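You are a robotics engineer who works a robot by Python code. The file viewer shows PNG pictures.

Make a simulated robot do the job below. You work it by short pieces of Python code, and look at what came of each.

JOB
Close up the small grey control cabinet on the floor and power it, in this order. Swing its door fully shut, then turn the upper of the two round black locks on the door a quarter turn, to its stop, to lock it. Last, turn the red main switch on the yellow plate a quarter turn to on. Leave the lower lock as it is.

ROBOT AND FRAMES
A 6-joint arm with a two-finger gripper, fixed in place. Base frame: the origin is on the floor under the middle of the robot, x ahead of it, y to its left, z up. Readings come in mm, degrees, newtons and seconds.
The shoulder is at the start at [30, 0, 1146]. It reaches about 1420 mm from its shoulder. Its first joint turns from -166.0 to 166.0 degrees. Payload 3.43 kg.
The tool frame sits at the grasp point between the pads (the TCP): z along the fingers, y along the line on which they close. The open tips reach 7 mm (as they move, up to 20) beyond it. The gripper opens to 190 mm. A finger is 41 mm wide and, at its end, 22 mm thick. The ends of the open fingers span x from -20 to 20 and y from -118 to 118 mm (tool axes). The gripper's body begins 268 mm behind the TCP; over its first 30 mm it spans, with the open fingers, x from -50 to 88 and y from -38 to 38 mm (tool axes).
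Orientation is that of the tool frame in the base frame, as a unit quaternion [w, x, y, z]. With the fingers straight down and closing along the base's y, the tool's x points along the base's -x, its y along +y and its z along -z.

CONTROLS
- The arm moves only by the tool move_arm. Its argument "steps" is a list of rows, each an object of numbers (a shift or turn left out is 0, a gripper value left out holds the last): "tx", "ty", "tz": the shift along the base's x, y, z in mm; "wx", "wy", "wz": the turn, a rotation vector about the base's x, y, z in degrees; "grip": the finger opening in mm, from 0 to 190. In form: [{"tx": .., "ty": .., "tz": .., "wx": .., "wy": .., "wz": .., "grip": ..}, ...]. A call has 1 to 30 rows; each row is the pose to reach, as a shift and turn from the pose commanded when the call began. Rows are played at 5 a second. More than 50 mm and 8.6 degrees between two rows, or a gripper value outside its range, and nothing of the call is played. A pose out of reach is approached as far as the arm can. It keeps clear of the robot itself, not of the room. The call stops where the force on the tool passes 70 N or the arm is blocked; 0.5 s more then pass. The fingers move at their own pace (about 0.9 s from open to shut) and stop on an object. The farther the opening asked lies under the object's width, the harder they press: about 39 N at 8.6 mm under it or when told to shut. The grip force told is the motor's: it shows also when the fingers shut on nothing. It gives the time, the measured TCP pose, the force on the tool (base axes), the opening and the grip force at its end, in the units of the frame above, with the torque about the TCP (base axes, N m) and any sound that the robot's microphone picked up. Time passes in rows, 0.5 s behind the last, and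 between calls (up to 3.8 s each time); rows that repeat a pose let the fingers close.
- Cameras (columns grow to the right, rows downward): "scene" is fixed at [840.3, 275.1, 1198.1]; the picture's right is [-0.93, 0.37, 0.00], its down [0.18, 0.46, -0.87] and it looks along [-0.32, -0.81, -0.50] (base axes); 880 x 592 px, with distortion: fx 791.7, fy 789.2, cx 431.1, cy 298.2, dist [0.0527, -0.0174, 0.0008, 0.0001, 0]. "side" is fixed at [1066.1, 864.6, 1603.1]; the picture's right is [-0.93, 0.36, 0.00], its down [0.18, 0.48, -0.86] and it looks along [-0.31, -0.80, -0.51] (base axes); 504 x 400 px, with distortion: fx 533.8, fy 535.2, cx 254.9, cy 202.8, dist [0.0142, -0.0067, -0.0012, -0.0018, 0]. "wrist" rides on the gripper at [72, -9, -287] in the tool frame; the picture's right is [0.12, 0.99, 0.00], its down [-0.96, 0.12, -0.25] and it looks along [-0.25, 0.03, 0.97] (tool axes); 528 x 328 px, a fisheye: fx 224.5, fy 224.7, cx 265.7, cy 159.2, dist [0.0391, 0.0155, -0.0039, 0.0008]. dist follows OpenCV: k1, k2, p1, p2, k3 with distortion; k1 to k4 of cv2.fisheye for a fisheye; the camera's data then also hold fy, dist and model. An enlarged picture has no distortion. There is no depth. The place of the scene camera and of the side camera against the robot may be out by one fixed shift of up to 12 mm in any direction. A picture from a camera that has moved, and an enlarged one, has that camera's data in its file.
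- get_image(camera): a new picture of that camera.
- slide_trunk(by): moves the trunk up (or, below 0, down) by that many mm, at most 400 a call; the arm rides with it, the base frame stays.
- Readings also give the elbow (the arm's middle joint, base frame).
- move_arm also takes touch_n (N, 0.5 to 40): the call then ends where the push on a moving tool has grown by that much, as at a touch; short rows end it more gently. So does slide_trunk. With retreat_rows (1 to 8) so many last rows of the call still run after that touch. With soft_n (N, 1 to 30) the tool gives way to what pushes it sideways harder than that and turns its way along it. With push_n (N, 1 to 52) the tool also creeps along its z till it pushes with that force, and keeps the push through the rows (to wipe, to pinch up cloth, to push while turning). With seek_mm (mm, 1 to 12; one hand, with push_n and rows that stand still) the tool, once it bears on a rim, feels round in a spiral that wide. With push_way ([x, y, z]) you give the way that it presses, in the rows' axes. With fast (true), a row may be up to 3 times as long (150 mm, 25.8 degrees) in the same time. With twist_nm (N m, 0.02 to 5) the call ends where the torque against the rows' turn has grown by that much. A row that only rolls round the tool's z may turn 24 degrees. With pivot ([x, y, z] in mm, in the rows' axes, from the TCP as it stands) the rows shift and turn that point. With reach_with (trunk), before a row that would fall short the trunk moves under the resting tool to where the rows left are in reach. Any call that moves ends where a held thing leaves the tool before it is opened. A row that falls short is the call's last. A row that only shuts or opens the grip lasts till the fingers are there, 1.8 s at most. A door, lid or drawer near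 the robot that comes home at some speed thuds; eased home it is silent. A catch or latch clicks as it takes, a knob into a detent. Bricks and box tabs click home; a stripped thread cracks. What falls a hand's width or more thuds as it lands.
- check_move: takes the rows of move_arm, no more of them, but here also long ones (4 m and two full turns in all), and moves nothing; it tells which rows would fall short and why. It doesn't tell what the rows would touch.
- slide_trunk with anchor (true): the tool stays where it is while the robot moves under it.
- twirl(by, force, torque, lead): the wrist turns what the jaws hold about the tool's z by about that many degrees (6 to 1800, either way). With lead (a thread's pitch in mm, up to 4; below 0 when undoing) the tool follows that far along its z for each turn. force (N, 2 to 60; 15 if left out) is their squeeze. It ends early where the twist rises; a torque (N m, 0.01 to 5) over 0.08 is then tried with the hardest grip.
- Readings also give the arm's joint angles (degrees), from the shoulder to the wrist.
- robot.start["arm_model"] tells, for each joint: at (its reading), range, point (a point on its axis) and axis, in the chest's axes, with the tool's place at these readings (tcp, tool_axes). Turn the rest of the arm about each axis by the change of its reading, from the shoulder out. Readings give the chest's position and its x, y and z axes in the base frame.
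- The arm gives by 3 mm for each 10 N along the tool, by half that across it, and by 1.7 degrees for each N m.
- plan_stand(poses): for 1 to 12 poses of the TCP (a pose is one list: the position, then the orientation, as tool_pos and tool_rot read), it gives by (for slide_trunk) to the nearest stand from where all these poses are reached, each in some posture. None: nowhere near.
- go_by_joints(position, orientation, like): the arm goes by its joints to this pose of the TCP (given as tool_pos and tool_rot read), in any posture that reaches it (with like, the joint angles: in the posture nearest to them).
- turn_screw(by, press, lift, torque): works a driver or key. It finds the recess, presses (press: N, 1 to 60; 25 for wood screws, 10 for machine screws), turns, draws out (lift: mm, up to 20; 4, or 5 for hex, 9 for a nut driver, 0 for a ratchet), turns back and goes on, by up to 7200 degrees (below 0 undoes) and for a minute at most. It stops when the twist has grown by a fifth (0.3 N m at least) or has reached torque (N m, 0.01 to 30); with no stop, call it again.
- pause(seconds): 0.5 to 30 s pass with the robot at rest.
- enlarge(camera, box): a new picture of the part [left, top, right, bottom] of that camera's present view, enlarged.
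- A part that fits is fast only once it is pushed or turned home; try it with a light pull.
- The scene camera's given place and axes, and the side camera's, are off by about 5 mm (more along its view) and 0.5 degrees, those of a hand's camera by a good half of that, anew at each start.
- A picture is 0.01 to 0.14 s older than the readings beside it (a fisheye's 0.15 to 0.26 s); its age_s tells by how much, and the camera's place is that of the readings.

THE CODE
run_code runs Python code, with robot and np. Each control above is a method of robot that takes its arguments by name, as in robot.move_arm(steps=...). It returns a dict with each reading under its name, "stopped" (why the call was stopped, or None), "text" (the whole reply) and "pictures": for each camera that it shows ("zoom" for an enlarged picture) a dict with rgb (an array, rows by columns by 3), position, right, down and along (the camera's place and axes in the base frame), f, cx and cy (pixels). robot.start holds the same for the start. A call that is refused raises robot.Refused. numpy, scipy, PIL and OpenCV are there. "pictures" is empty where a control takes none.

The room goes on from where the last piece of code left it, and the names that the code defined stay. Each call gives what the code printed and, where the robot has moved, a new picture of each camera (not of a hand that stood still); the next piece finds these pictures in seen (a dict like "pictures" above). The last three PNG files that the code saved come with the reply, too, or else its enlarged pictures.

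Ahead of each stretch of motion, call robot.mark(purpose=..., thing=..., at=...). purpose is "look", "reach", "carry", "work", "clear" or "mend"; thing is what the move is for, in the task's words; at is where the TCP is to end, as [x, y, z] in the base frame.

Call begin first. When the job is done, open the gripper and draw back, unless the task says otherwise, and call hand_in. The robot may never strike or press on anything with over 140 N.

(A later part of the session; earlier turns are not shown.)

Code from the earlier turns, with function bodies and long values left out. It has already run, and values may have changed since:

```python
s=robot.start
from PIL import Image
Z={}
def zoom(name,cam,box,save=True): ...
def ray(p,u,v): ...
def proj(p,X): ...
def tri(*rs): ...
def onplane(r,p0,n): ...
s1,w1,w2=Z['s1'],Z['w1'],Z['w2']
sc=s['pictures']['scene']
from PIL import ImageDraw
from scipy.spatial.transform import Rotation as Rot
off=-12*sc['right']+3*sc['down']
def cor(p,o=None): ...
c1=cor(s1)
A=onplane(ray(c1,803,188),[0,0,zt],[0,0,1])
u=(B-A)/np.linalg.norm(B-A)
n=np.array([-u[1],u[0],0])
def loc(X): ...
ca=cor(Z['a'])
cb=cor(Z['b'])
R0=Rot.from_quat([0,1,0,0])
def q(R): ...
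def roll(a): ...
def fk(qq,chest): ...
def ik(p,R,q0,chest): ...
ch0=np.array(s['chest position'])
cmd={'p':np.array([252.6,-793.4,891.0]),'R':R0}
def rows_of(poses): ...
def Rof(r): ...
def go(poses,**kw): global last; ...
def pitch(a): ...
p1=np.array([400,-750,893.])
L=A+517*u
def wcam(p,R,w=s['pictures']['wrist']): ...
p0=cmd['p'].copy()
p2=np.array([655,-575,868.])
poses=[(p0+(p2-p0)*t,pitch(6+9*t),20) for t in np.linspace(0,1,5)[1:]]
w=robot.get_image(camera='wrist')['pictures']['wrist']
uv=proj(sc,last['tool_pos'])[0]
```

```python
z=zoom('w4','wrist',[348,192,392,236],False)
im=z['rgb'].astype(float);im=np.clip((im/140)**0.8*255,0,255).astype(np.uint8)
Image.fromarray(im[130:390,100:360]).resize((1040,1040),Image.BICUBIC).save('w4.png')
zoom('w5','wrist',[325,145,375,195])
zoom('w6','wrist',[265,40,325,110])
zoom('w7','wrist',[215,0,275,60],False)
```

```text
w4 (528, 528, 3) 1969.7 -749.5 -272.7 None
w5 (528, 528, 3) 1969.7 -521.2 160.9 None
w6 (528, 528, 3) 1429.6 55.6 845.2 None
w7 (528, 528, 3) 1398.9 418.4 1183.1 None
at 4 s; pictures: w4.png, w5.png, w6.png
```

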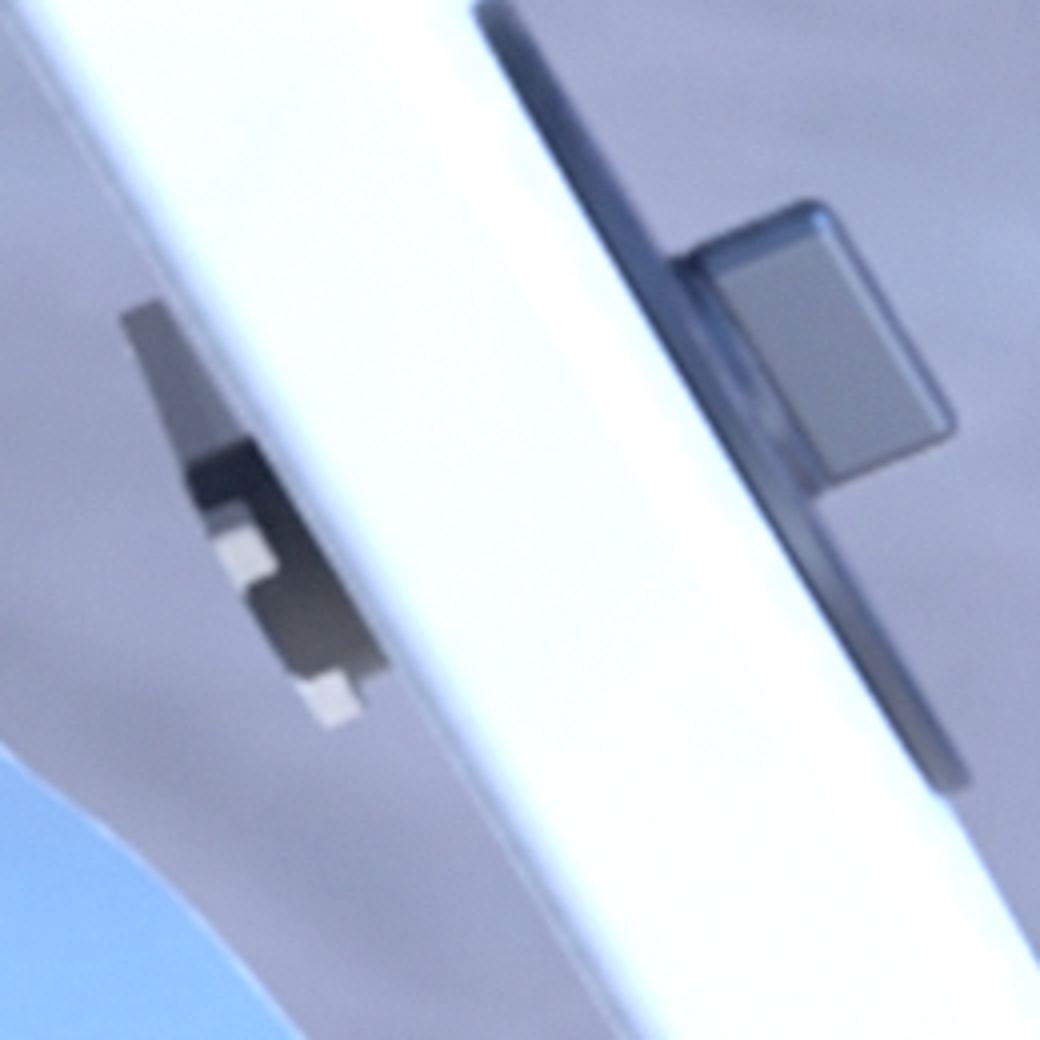

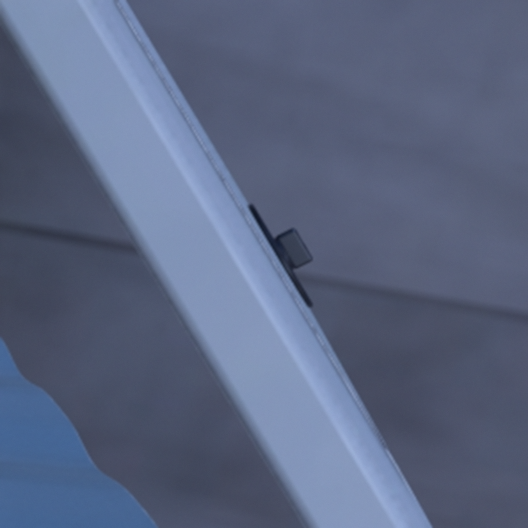

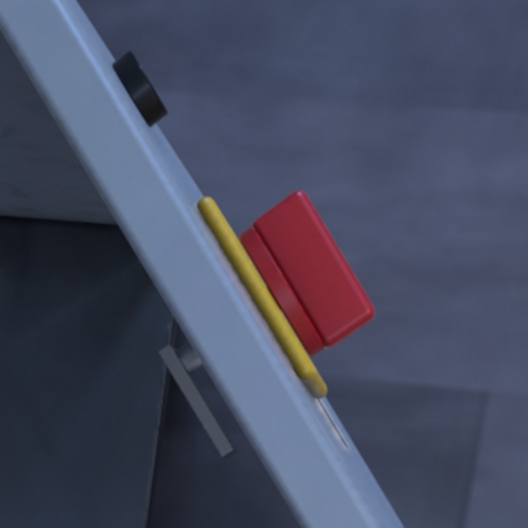

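```python
w4=Z['w4'];w6=Z['w6'];g3=Z['g3'];w3=Z['w3']
f4=lambda a,b:(100+a/4,130+b/4)
for nm,a,b in [('wing free',(401,391),f4(958,428)),('wing hinge',(449,347),f4(828,212))]:
    X,e=tri(ray(ca,*a),ray(w4,*b));print(nm,X,loc(X),e)
X,e=tri(ray(ca,186,107),ray(w3,373,467));print('dfo',X,loc(X),e)
X,e=tri(ray(ca,119,88),ray(w3,324,485));print('dfi',X,loc(X),e)
for nm,a,b,c in [('bar free',(453,296),(374,314),(438,431)),('bar hinge',(523,228),(302,192),(391,353))]:
    X,e=tri(ray(cb,*a),ray(w6,*b),ray(g3,*c));print(nm,X,loc(X),e,tri(ray(w6,*b),ray(g3,*c)))
print('dhi',tri(ray(c1,786,183),ray(g3,130,143)),'dho',tri(ray(c1,803,188),ray(g3,164,121)),'FR',tri(ray(c1,795,176),ray(g3,105,107),ray(w1,174,164)))
def rows_of(poses):
    out=[];prev=np.zeros(3)
    for p,R,g in poses:
        d=np.array(p,float)-cmd['p'];w=np.degrees((R*cmd['R'].inv()).as_rotvec())
        a=np.linalg.norm(w)
        if a>90:
            w2_=w*(a-360)/a
            if np.linalg.norm(w2_-prev)<np.linalg.norm(w-prev): w=w2_
        prev=w
        r=dict(tx=float(d[0]),ty=float(d[1]),tz=float(d[2]),wx=float(w[0]),wy=float(w[1]),wz=float(w[2]))
        if g is not None: r['grip']=float(g)
        out.append(r)
    return out
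p0=cmd['p'].copy();p1=np.array([695,-400,850.]);p2=np.array([700,-358,766.])
ts=np.linspace(0,1,25)[1:]
appr=[((1-t)**2*p0+2*t*(1-t)*p1+t*t*p2,pitch(15+75*t)*Rot.from_rotvec([0,0,-np.pi*t]),20) for t in ts]
qq=np.array(last['joint angles'])
for p,R,g in appr[1::2]:
    qq,e,ok=ik(p,R,qq,ch0);print(loc(p),qq,round(e,1),ok)
print(robot.check_move(steps=rows_of(appr))['text'])
```

```text
wing free [ 790.18 -340.07  646.37] [523.96  14.99 646.37] [1.3, 1.3]
wing hinge [ 778.34 -350.09  645.79] [508.44  14.83 645.79] [1.4, 1.4]
dfo [ 822.55 -329.58  736.51] [555.58   2.44 736.51] [1.7, 1.7]
dfi [ 833.54 -341.19  735.59] [556.65 -13.51 735.59] [1.5, 1.5]
bar free [ 511.95 -546.97  619.97] [177.7   33.03 619.97] [1.5, 0.2, 1.6] (array([ 511.27, -546.52,  617.21]), [0.7, 0.7])
bar hinge [ 475.48 -576.87  620.4 ] [130.54  33.25 620.4 ] [0.9, 0.7, 1.1] (array([ 475.19, -576.74,  622.61]), [0.7, 0.7])
dhi (array([ 402.2 , -701.54,  735.16]), [2.2, 2.2]) dho (array([ 392.39, -689.31,  734.01]), [1.8, 1.8]) FR (array([ 390.87, -710.04,  737.76]), [1.9, 2.7, 1.7])
[292.98 -62.12 864.54] [ 32.21  42.62   0.    94.29 -31.74  35.66 -22.38] 0.0 True
[314.38 -45.57 860.17] [ 27.39  42.12   0.    99.64 -46.99  34.09 -18.69] 0.0 True
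[334.24 -30.14 854.88] [ 22.53  42.78   0.   103.67 -61.18  35.85 -15.69] 0.0 True
[352.54 -15.82 848.67] [ 17.78  44.49   0.   106.47 -71.86  40.09 -15.89] 0.0 True
[369.28  -2.61 841.54] [ 13.27  47.16   0.   108.08 -78.79  45.77 -19.68] 0.0 True
[384.48   9.49 833.5 ] [  9.11  50.65   0.   108.56 -82.81  52.13 -26.37] 0.0 True
[398.12  20.47 824.54] [  5.41  54.81   0.   107.97 -84.85  58.69 -35.19] 0.0 True
[410.21  30.34 814.67] [  2.23  59.5    0.   106.37 -85.64  65.25 -45.6 ] 0.0 True
[420.75  39.1  803.88] [ -0.39  64.59   0.   103.82 -85.71  71.71 -57.23] 0.0 True
[429.74  46.74 792.17] [ -2.43  69.97   0.   100.39 -85.48  78.07 -69.85] 0.0 True
[437.17  53.27 779.54] [ -3.89  75.59   0.    96.12 -85.24  84.36 -83.32] 0.0 True
[443.05  58.69 766.  ] [ -4.77  81.39   0.    91.03 -85.27  90.61 -97.57] 0.0 True
every row is in reach
at 4 s; pictures: scene, wrist, side
```

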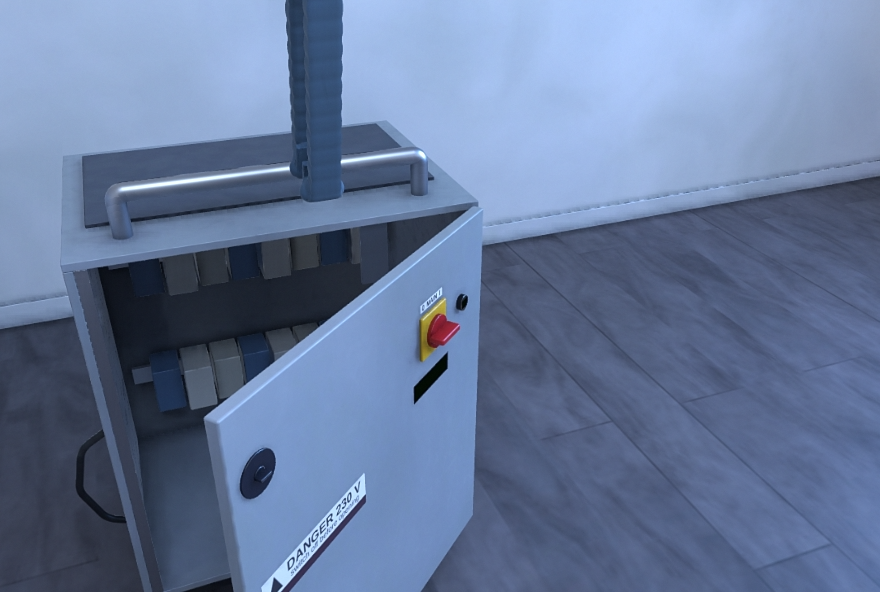

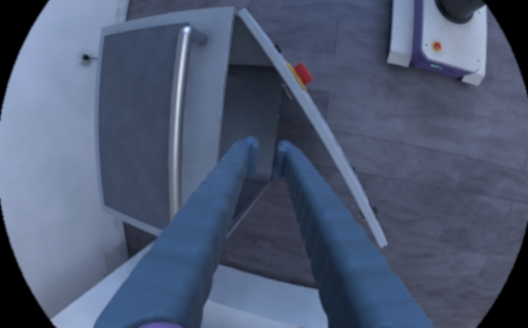

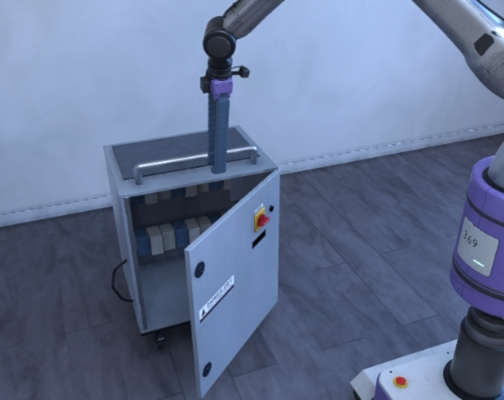

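```python
robot.mark(purpose='reach',thing='door',at=[700,-358,645])
r=go(appr)
if not r['stopped']:
    r=robot.slide_trunk(by=-122);last=r;print(r['text'])
    cmd['p']=cmd['p']+[0,0,-122]
```

```text
time: 9.4
tool_pos: [701.0, -358.6, 766.7]
tool_rot: [0.706, 0.708, -0.001, 0.0]
contact_force: [-0.1, -0.4, 0.2]
wrist_torque: [-0.01, -0.01, -0.02]
gripper_width: 19.9
finger_force: 0.0
joint angles: [-4.9, 81.0, 0.0, 91.3, -85.1, 90.5, -97.5]
elbow: [599.5, 48.4, 1188.7]
joints allow a turn about the tool's z of: [270.0, -70.0]
trunk travel left (down, up): [-123.0, 317.0]
chest position: [2.1, -0.2, 1144.1]
chest axes: [[1.0, 0.0, -0.0015], [0.0, 1.0, 0.0], [0.0015, 0.0, 1.0]]
time: 11.4
tool_pos: [699.6, -357.6, 645.7]
tool_rot: [0.706, 0.708, 0.001, 0.0]
contact_force: [-0.2, 0.7, -0.6]
wrist_torque: [-0.01, 0.01, -0.01]
gripper_width: 19.9
finger_force: 0.0
joint angles: [-4.9, 81.1, 0.0, 91.3, -85.2, 90.5, -97.5]
elbow: [598.4, 45.4, 1070.5]
trunk travel left (down, up): [-1.0, 439.0]
chest position: [0.5, -0.5, 1023.2]
chest axes: [[1.0, 0.0, -0.0013], [0.0, 1.0, 0.0], [0.0013, 0.0, 1.0]]
at 11 s; pictures: scene, wrist, side
```

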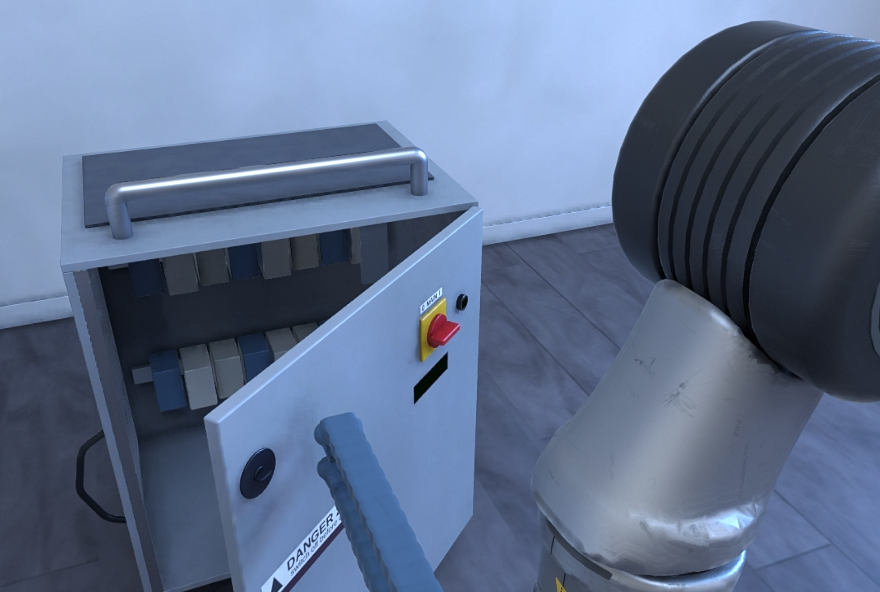

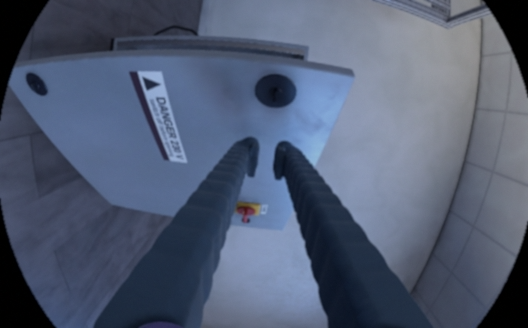

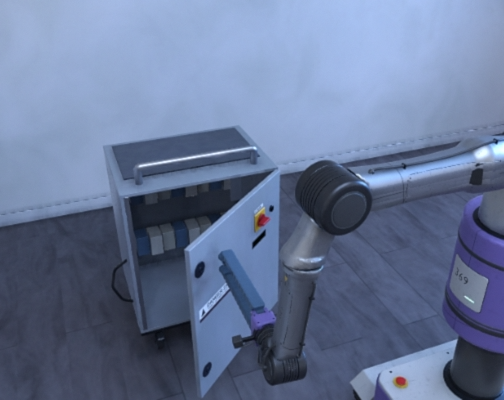

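```python
pose3=(np.array(last['tool_pos']),Rof(last));ch1=np.array(last['chest position'])
zoom('h1','wrist',[245,60,305,120])
zoom('h2','scene',[230,400,380,510])
zoom('h3','wrist',[225,190,275,235])
Rp=roll(-180)
H=np.array([403.5,-699,0]);th0=39.6
def doorpt(th,r,h):
    t=np.radians(th);return H+r*np.array([np.cos(t),np.sin(t),0])+(15.5+h)*np.array([-np.sin(t),np.cos(t),0])
def pushtcp(th): return doorpt(th,440,11)+[-10,9,644]
for th in(43,39.6,30,20,10,3,0): print(th,pushtcp(th))
print('lock closed',doorpt(0,516.5,3),'switch',doorpt(0,154,31))
print(robot.check_move(steps=rows_of([(pushtcp(t),Rp,20) for t in (39,30,20,10,0)]+[([880,-635,645],Rp,20),([920,-635,645],Rp,20),([920,-662,645],Rp,20),([920,-662,645],roll(-135),20),([920,-662,645],roll(-85),20)]))['text'])
print(ik(np.array([920,-662,645]),Rp,[16,100,0,28,-99,77,-140],ch1))
```

```text
h1 (528, 528, 3) 1779.2 184.4 841.0 None
h2 (587, 880, 3) 4227.9 1110.5 -542.8 None
h3 (528, 528, 3) 1969.7 408.4 -219.4 None
43 [ 697.22 -370.54  644.  ]
39.6 [ 715.63 -389.11  644.  ]
30 [ 761.3  -447.05  644.  ]
20 [ 797.9  -514.61  644.  ]
10 [ 822.21 -587.5   644.  ]
3 [ 831.51 -640.51  644.  ]
0 [ 833.5 -663.5  644. ]
lock closed [ 920.  -680.5    0. ] switch [ 557.5 -652.5    0. ]
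every row is in reach
(array([  15.49,  102.56,    0.  ,   22.77,  -99.1 ,   77.4 , -143.67]), np.float64(1.8901455754722238e-11), True)
at 11 s; pictures: scene, wrist, side, h1.png, h2.png, h3.png
```

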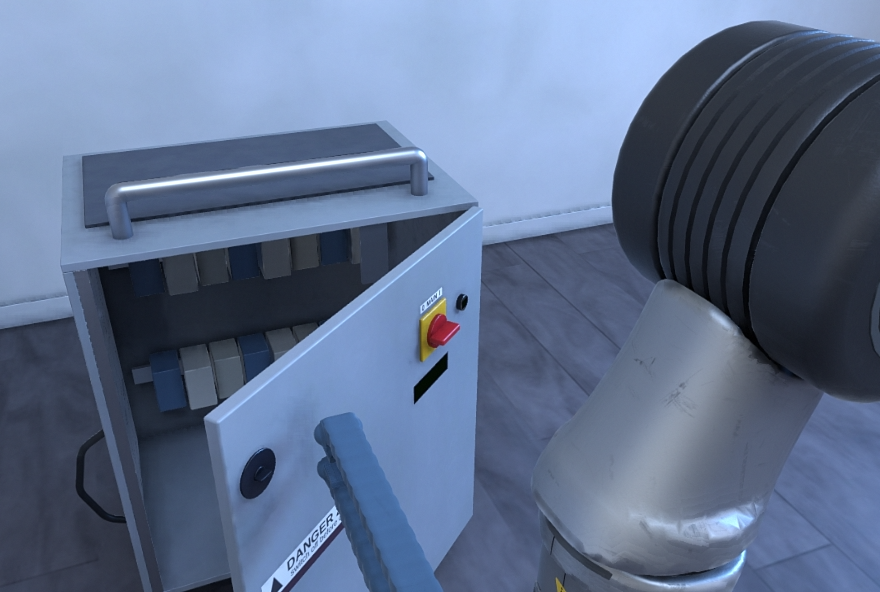

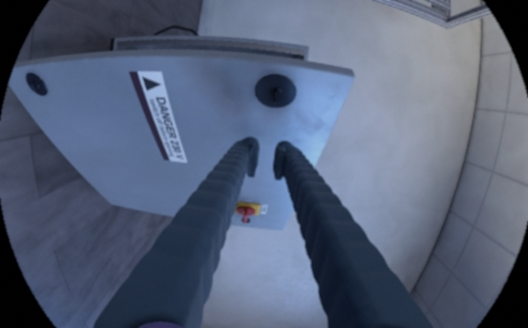

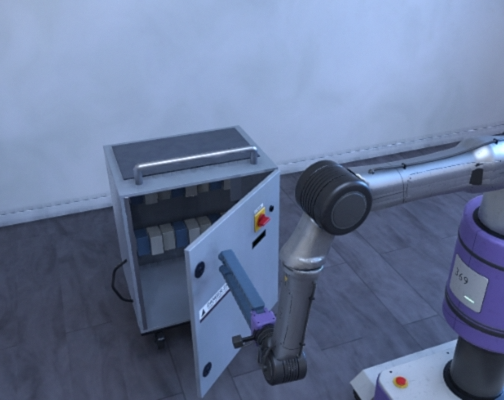

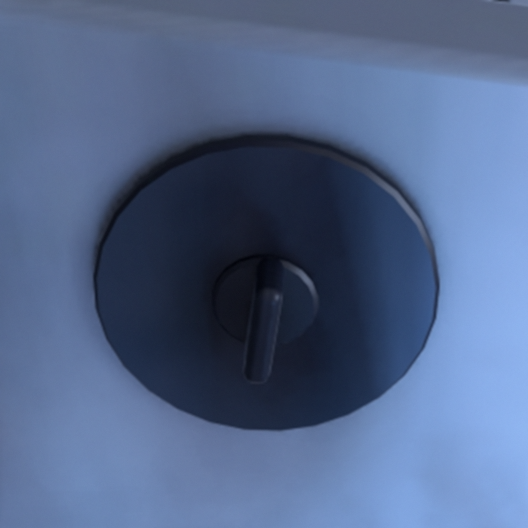

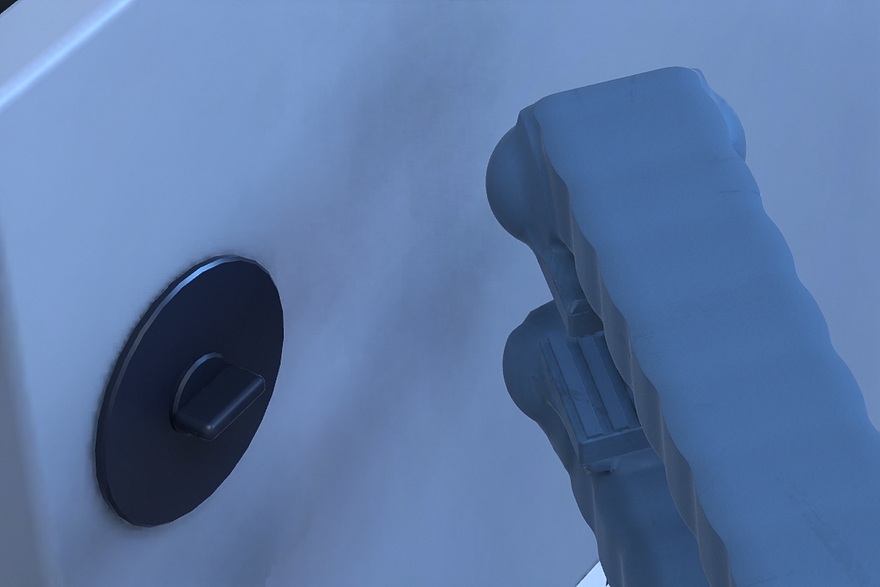

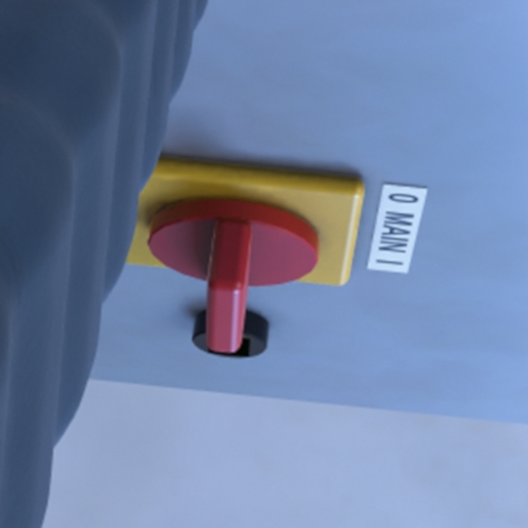

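```python
v=np.interp(np.arange(28),[0,3,8,17,27],[1.0,0.9,1.9,1.9,0.45]);ths=43.5-np.cumsum(v)/v.sum()*(43.5-3)
e0=cmd['p']-pushtcp(43.5)
poses=[(pushtcp(t)+e0*max(0,1-(i+1)/4),Rp,20) for i,t in enumerate(ths)]
robot.mark(purpose='work',thing='door',at=[833,-664,644])
r=go(poses)
```

```text
time: 17.2
tool_pos: [831.8, -641.7, 644.3]
tool_rot: [0.706, 0.708, -0.001, 0.0]
contact_force: [-0.2, 0.4, -0.2]
wrist_torque: [-0.01, 0.03, -0.04]
gripper_width: 19.9
finger_force: 0.0
joint angles: [15.8, 88.7, 0.0, 59.9, -103.4, 81.8, -120.2]
elbow: [578.9, -152.8, 992.7]
joints allow a turn about the tool's z of: [290.0, -50.0]
trunk travel left (down, up): [-1.0, 439.0]
chest position: [0.5, -0.6, 1023.1]
chest axes: [[1.0, 0.0, -0.0012], [0.0, 1.0, 0.0], [0.0012, 0.0, 1.0]]
at 17 s; pictures: scene, wrist, side
```

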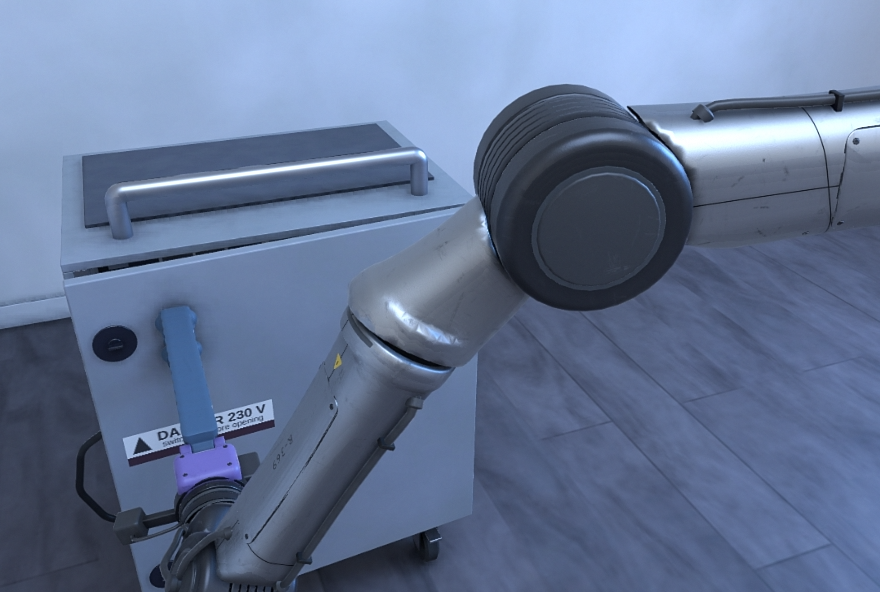

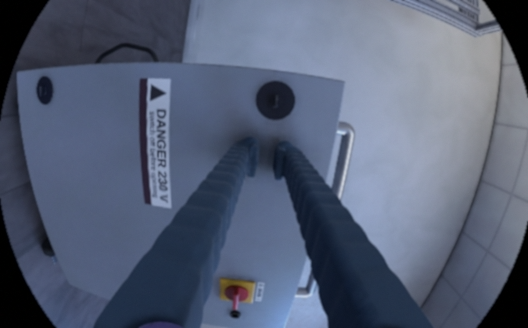

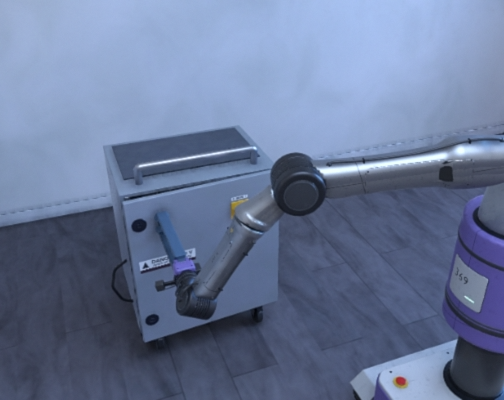

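```python
zoom('i0','scene',[50,240,210,380],False);zoom('i0w','wrist',[245,70,305,130],False)
p0=cmd['p'].copy()
poses=[(p0+[0.15*i,-2.5*i,0],Rp,20) for i in range(1,15)]
r=go(poses,touch_n=7)
zoom('i1','scene',[50,240,210,380]);zoom('i1w','wrist',[245,70,305,130])
```

```text
i0 (587, 880, 3) 3321.8 1692.5 244.2 None
i0w (528, 528, 3) 1822.4 183.4 765.7 None
time: 20.6
tool_pos: [832.9, -670.0, 643.5]
tool_rot: [0.706, 0.708, 0.0, 0.001]
contact_force: [-1.3, 0.7, 0.2]
wrist_torque: [-0.01, -0.01, -0.02]
gripper_width: 19.9
finger_force: 0.0
joint angles: [17.6, 89.6, 0.0, 57.4, -104.8, 80.4, -121.6]
elbow: [574.0, -174.1, 982.9]
joints allow a turn about the tool's z of: [290.0, -50.0]
trunk travel left (down, up): [-2.0, 438.0]
chest position: [0.4, -0.6, 1023.1]
chest axes: [[1.0, 0.0, -0.0012], [0.0, 1.0, 0.0], [0.0012, 0.0, 1.0]]
stopped in row 14: the force on the tool changed by as much as was asked; the commanded pose now lies on the row's line, as far along as the tool got
i1 (587, 880, 3) 3321.8 1692.5 244.2 None
i1w (528, 528, 3) 1822.4 183.4 765.7 None
at 21 s; pictures: scene, wrist, side, i1.png, i1w.png
```

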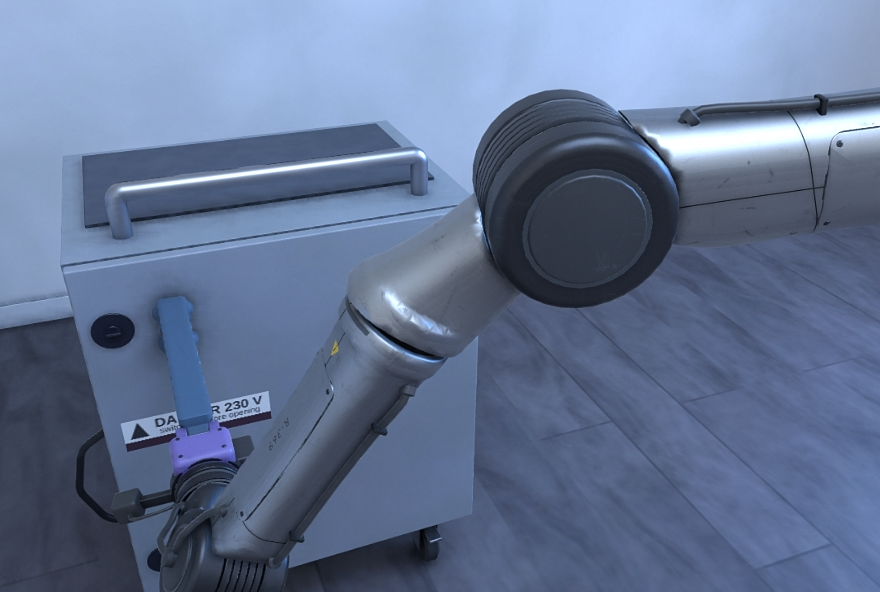

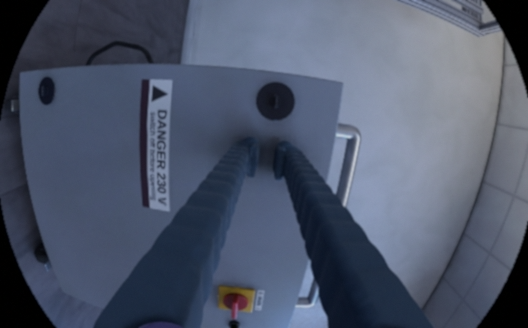

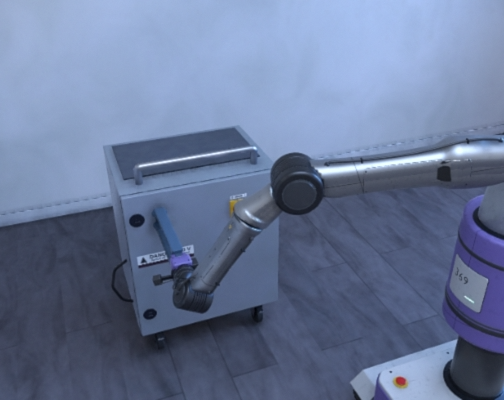

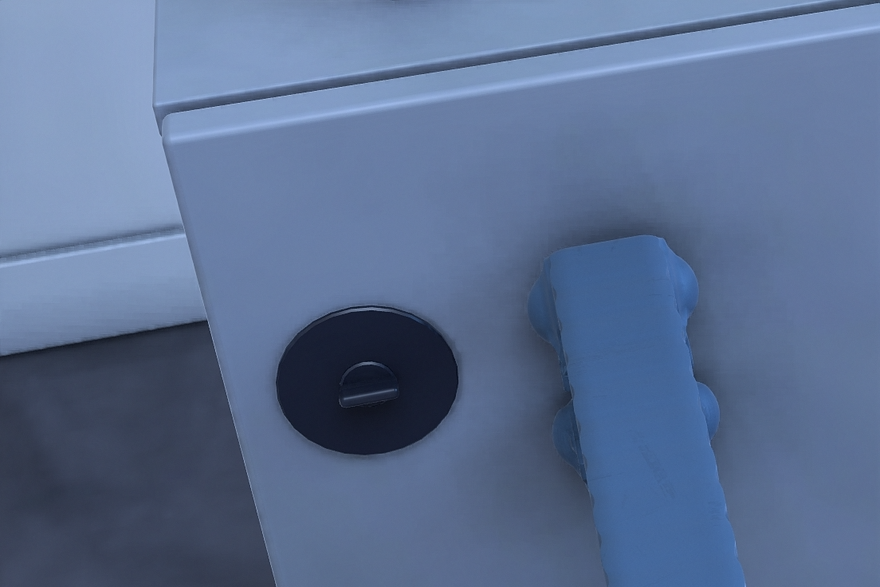

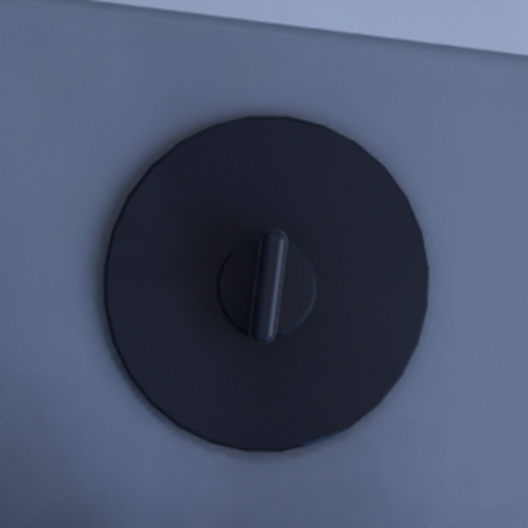

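```python
pose4=(np.array(last['tool_pos']),Rof(last))
i1=Z['i1'];i1w=Z['i1w']
tipc=pose4[0]+[0,-9,0]
Xs=onplane(ray(cor(i1),625,361),tipc,[0,1,0]);print('tip seen',Xs,'true',tipc)
print('upper',onplane(ray(cor(i1),613.5,297),tipc,[0,1,0]),'lower',onplane(ray(cor(i1),636.5,425),tipc,[0,1,0]), 'ends',onplane(ray(cor(i1),528,310),tipc,[0,1,0]),onplane(ray(cor(i1),699,285),tipc,[0,1,0]))
off2=off+tipc-Xs
c=cor(i1,off2)
print('scene disc',onplane(ray(c,367.5,381.5),[0,-687,0],[0,1,0]),'wing',onplane(ray(c,369.5,398),[0,-676,0],[0,1,0]))
print('wrist disc',onplane(ray(i1w,266.5,283.5),[0,-687,0],[0,1,0]),'wing',onplane(ray(i1w,270,287),[0,-676,0],[0,1,0]))
print('tri',tri(ray(c,367.5,381.5),ray(i1w,266.5,283.5)),tri(ray(c,369.5,398),ray(i1w,270,287)))
z=zoom('j1','wrist',[235,125,305,195],False)
im=Image.fromarray(np.clip(z['rgb']*1.8,0,255).astype(np.uint8)).resize((1056,1056));d=ImageDraw.Draw(im)
for sy in(-1,1):
    for a in np.linspace(0,np.pi,13):
        X=pose4[0]+pose4[1].apply([9.5+11*np.sin(a),sy*21+11*np.cos(a),9]);uu,vv=proj(z,X)[0]*2+.5;d.ellipse([uu-2,vv-2,uu+2,vv+2],fill='red')
im.save('j1.png')
zoom('j2','wrist',[205,272,270,328])
zoom('j3','side',[110,160,260,240])
```

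```text
tip seen [ 840.59 -679.    641.41] true [ 832.9 -679.   643.5]
upper [ 840.42 -679.    664.87] lower [ 840.76 -679.    617.42] ends [ 865.87 -679.    665.73] [ 814.6  -679.    663.64]
scene disc [ 908.43 -687.    648.57] wing [ 908.21 -676.    649.01]
wrist disc [ 908.81 -687.    649.88] wing [ 908.21 -676.    650.04]
tri (array([ 908.54, -684.93,  649.77]), [0.2, 0.2]) (array([ 908.14, -674.34,  649.97]), [0.0, 0.0])
j1 (528, 528, 3) 1666.7 230.9 258.0 None
j2 (528, 528, 3) 1381.0 477.7 -748.8 None
j3 (396, 504, 3) 1797.5 486.6 207.0 None
at 21 s; pictures: j1.png, j2.png, j3.png
```

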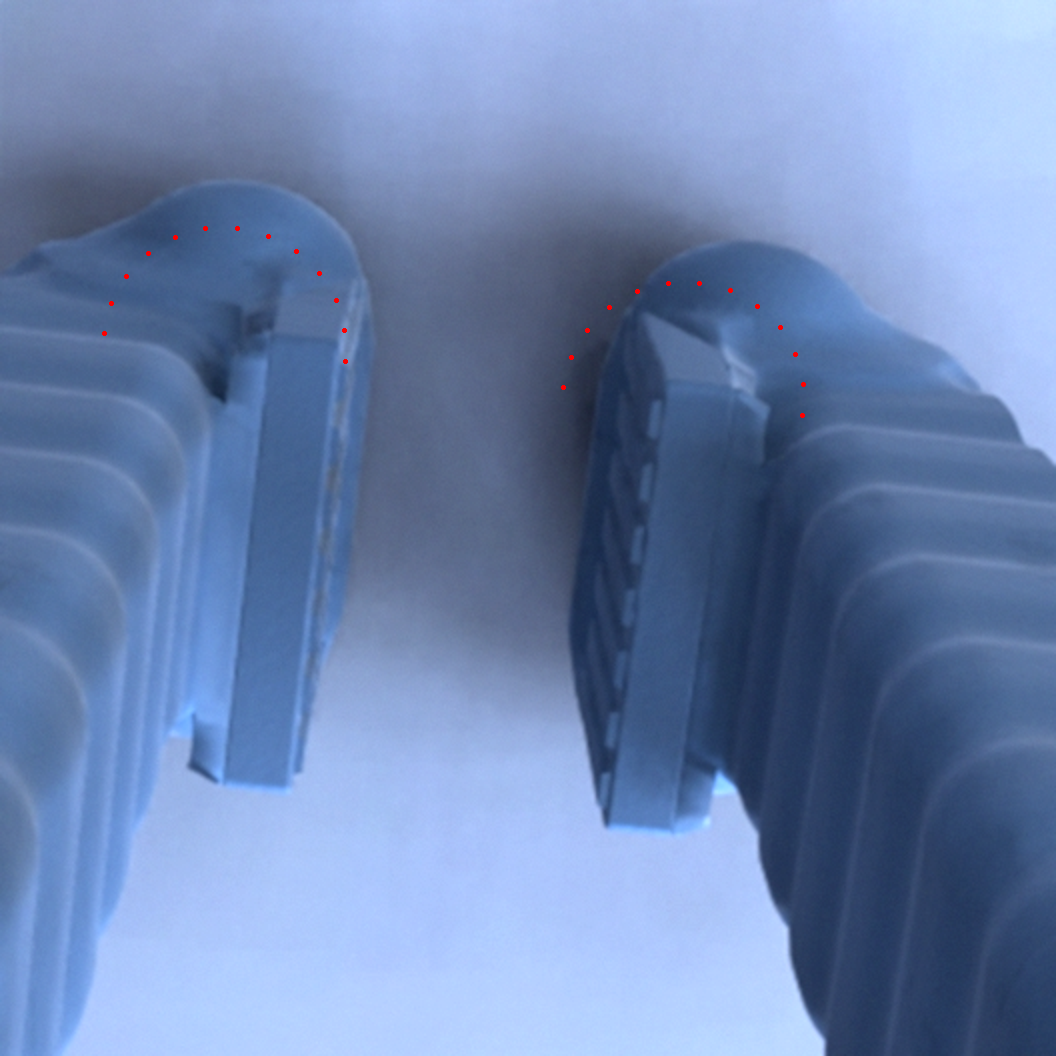

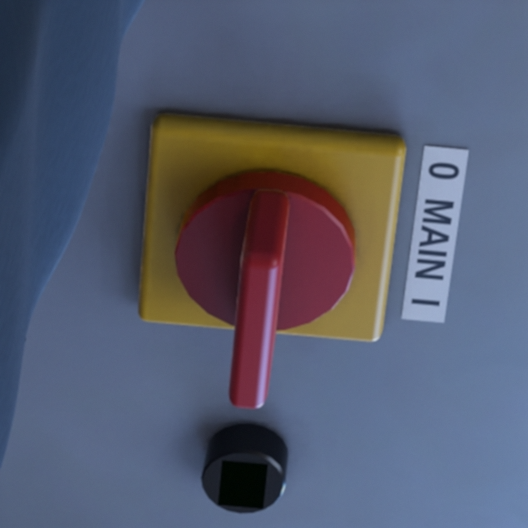

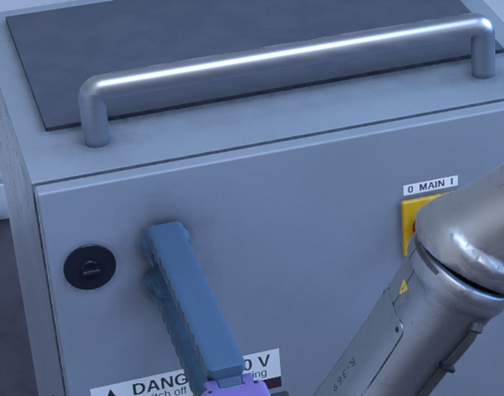

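```python
robot.mark(purpose='reach',thing='upper lock',at=[908.5,-666,647.5])
poses=[([836,-662,644.5],Rp,20),([852,-657,646.5],Rp,20),([876,-656,647.5],Rp,20),([897,-657,647.5],Rp,20),([906.5,-659,647.5],Rp,20),([908.5,-662,647.5],Rp,20)]
r=go(poses)
pose5=(np.array(last['tool_pos']),Rof(last))
def bright(nm,g=1.8,k=2):
    a=Z[nm]['rgb'];Image.fromarray(np.clip((a/255.)**0.7*255*g/1.4,0,255).astype(np.uint8)).resize((a.shape[1]*k,a.shape[0]*k),Image.BICUBIC).save(nm+'.png')
zoom('k1','wrist',[235,125,305,195],False);bright('k1')
zoom('k2','scene',[50,240,210,380])
zoom('k3','side',[105,185,185,250])
```

```text
time: 22.3
tool_pos: [909.2, -661.4, 650.4]
tool_rot: [0.71, 0.704, 0.0, -0.001]
contact_force: [-0.5, 0.2, 0.2]
wrist_torque: [0.0, -0.01, 0.03]
gripper_width: 19.9
finger_force: 0.0
joint angles: [15.7, 98.6, 0.0, 32.0, -100.5, 78.5, -138.4]
elbow: [565.9, -149.0, 899.0]
joints allow a turn about the tool's z of: [310.0, -30.0]
trunk travel left (down, up): [-2.0, 438.0]
chest position: [0.4, -0.6, 1023.1]
chest axes: [[1.0, 0.0, -0.0012], [0.0, 1.0, 0.0], [0.0012, 0.0, 1.0]]
k1 (528, 528, 3) 1666.7 230.9 258.0 None
k2 (587, 880, 3) 3321.8 1692.5 244.2 None
k3 (396, 504, 3) 3255.7 920.7 108.2 None
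at 22 s; pictures: scene, wrist, side, k1.png, k2.png, k3.png
```

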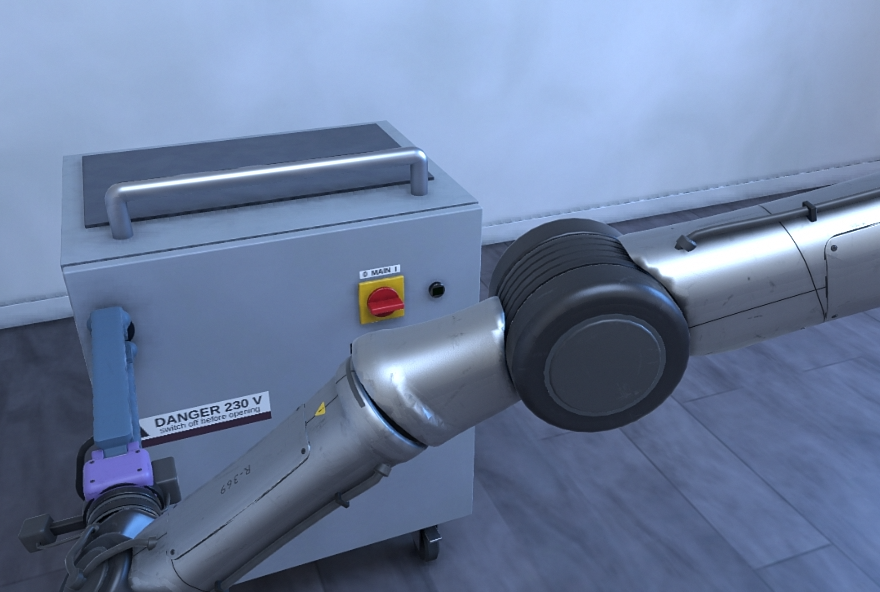

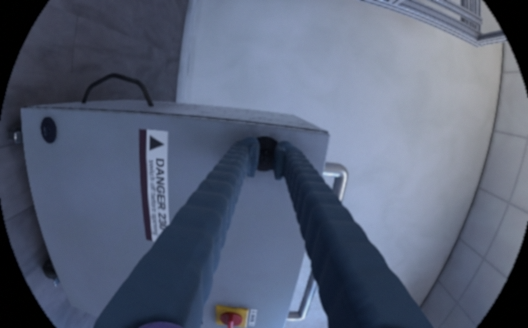

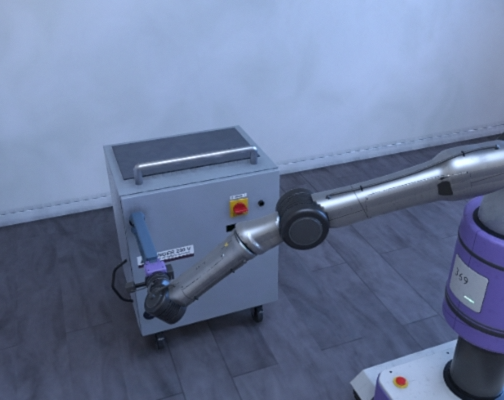

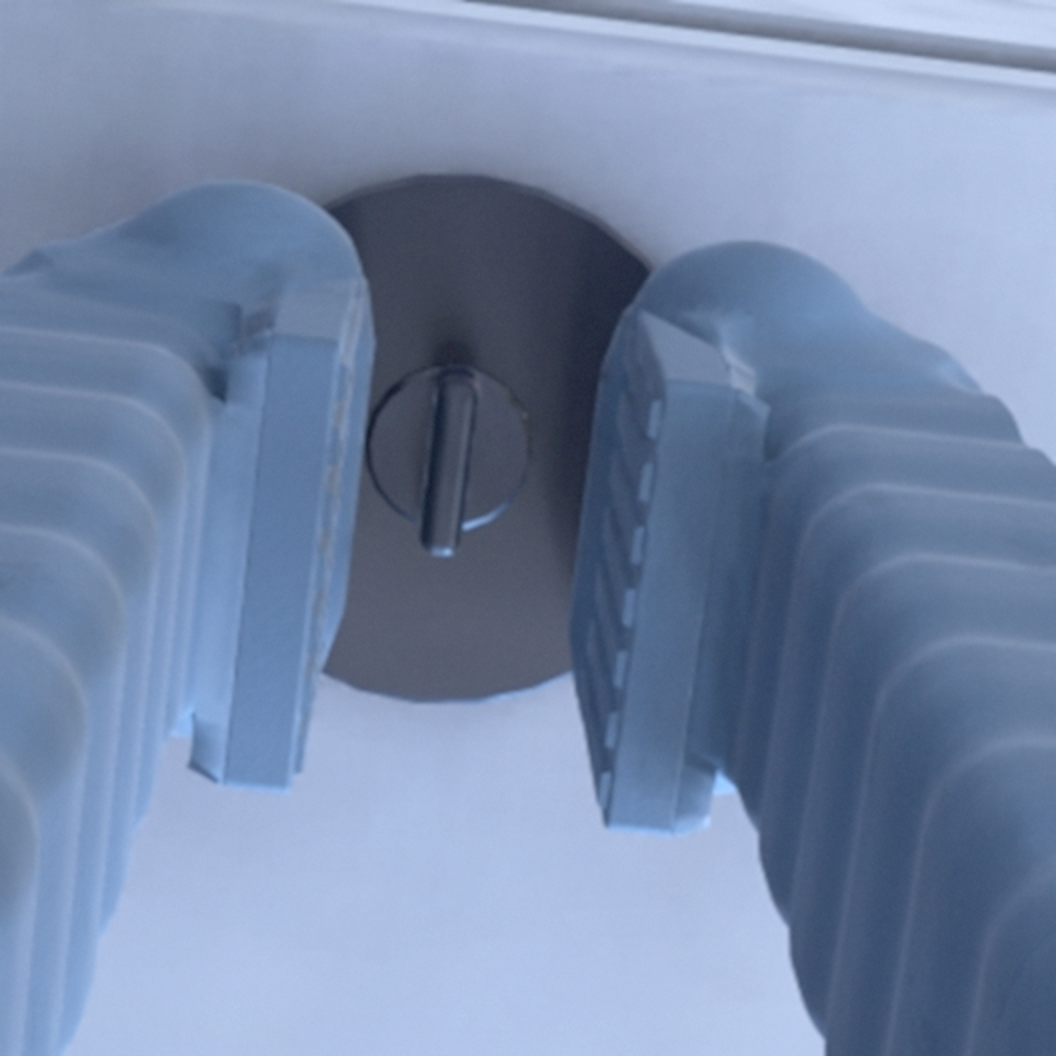

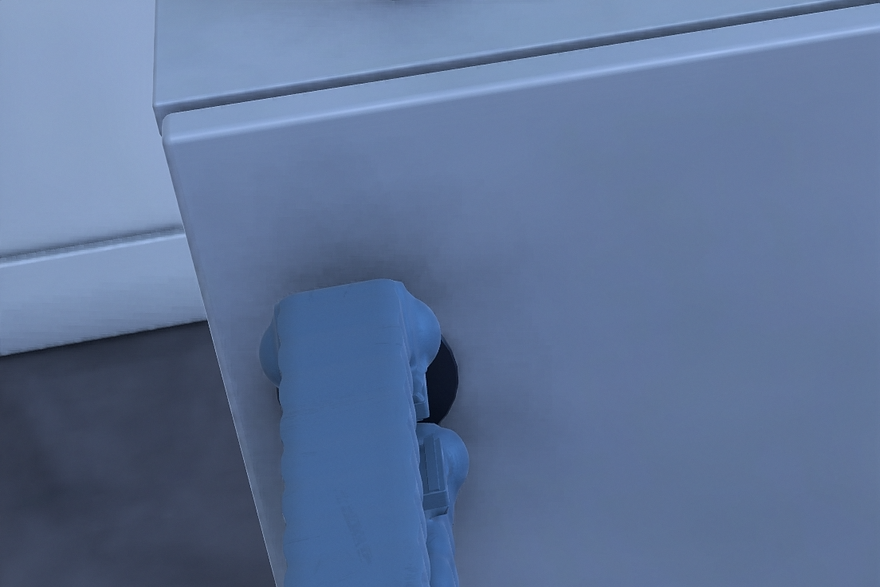

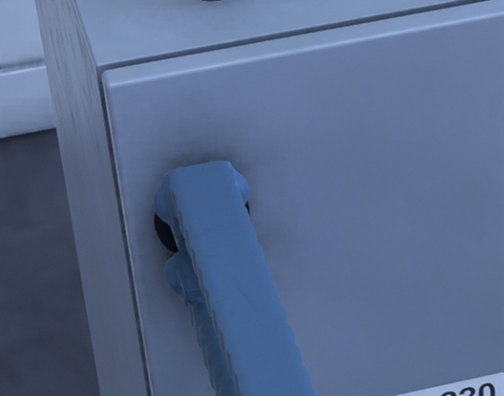

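```python
p0=cmd['p'].copy()
poses=[(p0+[0,-1.0*i,-min(2.0,1.0*i)],Rp,13) for i in range(1,11)]
r=go(poses,touch_n=4)
zoom('k1','wrist',[235,125,305,195],False);bright('k1')
zoom('k2','scene',[50,240,210,380])
```

```text
time: 24.8
tool_pos: [908.7, -670.0, 648.4]
tool_rot: [0.71, 0.704, 0.0, -0.002]
contact_force: [-0.7, -0.9, -0.6]
wrist_torque: [-0.04, -0.02, 0.04]
gripper_width: 13.0
finger_force: 0.0
joint angles: [16.2, 99.7, 0.0, 29.6, -100.6, 77.8, -139.7]
elbow: [560.0, -153.4, 883.0]
joints allow a turn about the tool's z of: [310.0, -30.0]
trunk travel left (down, up): [-2.0, 438.0]
chest position: [0.4, -0.5, 1023.1]
chest axes: [[1.0, 0.0, -0.0012], [0.0, 1.0, 0.0], [0.0012, 0.0, 1.0]]
stopped in row 10: the force on the tool changed by as much as was asked; the commanded pose now lies on the row's line, as far along as the tool got
k1 (528, 528, 3) 1666.7 230.9 258.0 None
k2 (587, 880, 3) 3321.8 1692.5 244.2 None
at 25 s; pictures: scene, wrist, side, k1.png, k2.png
```

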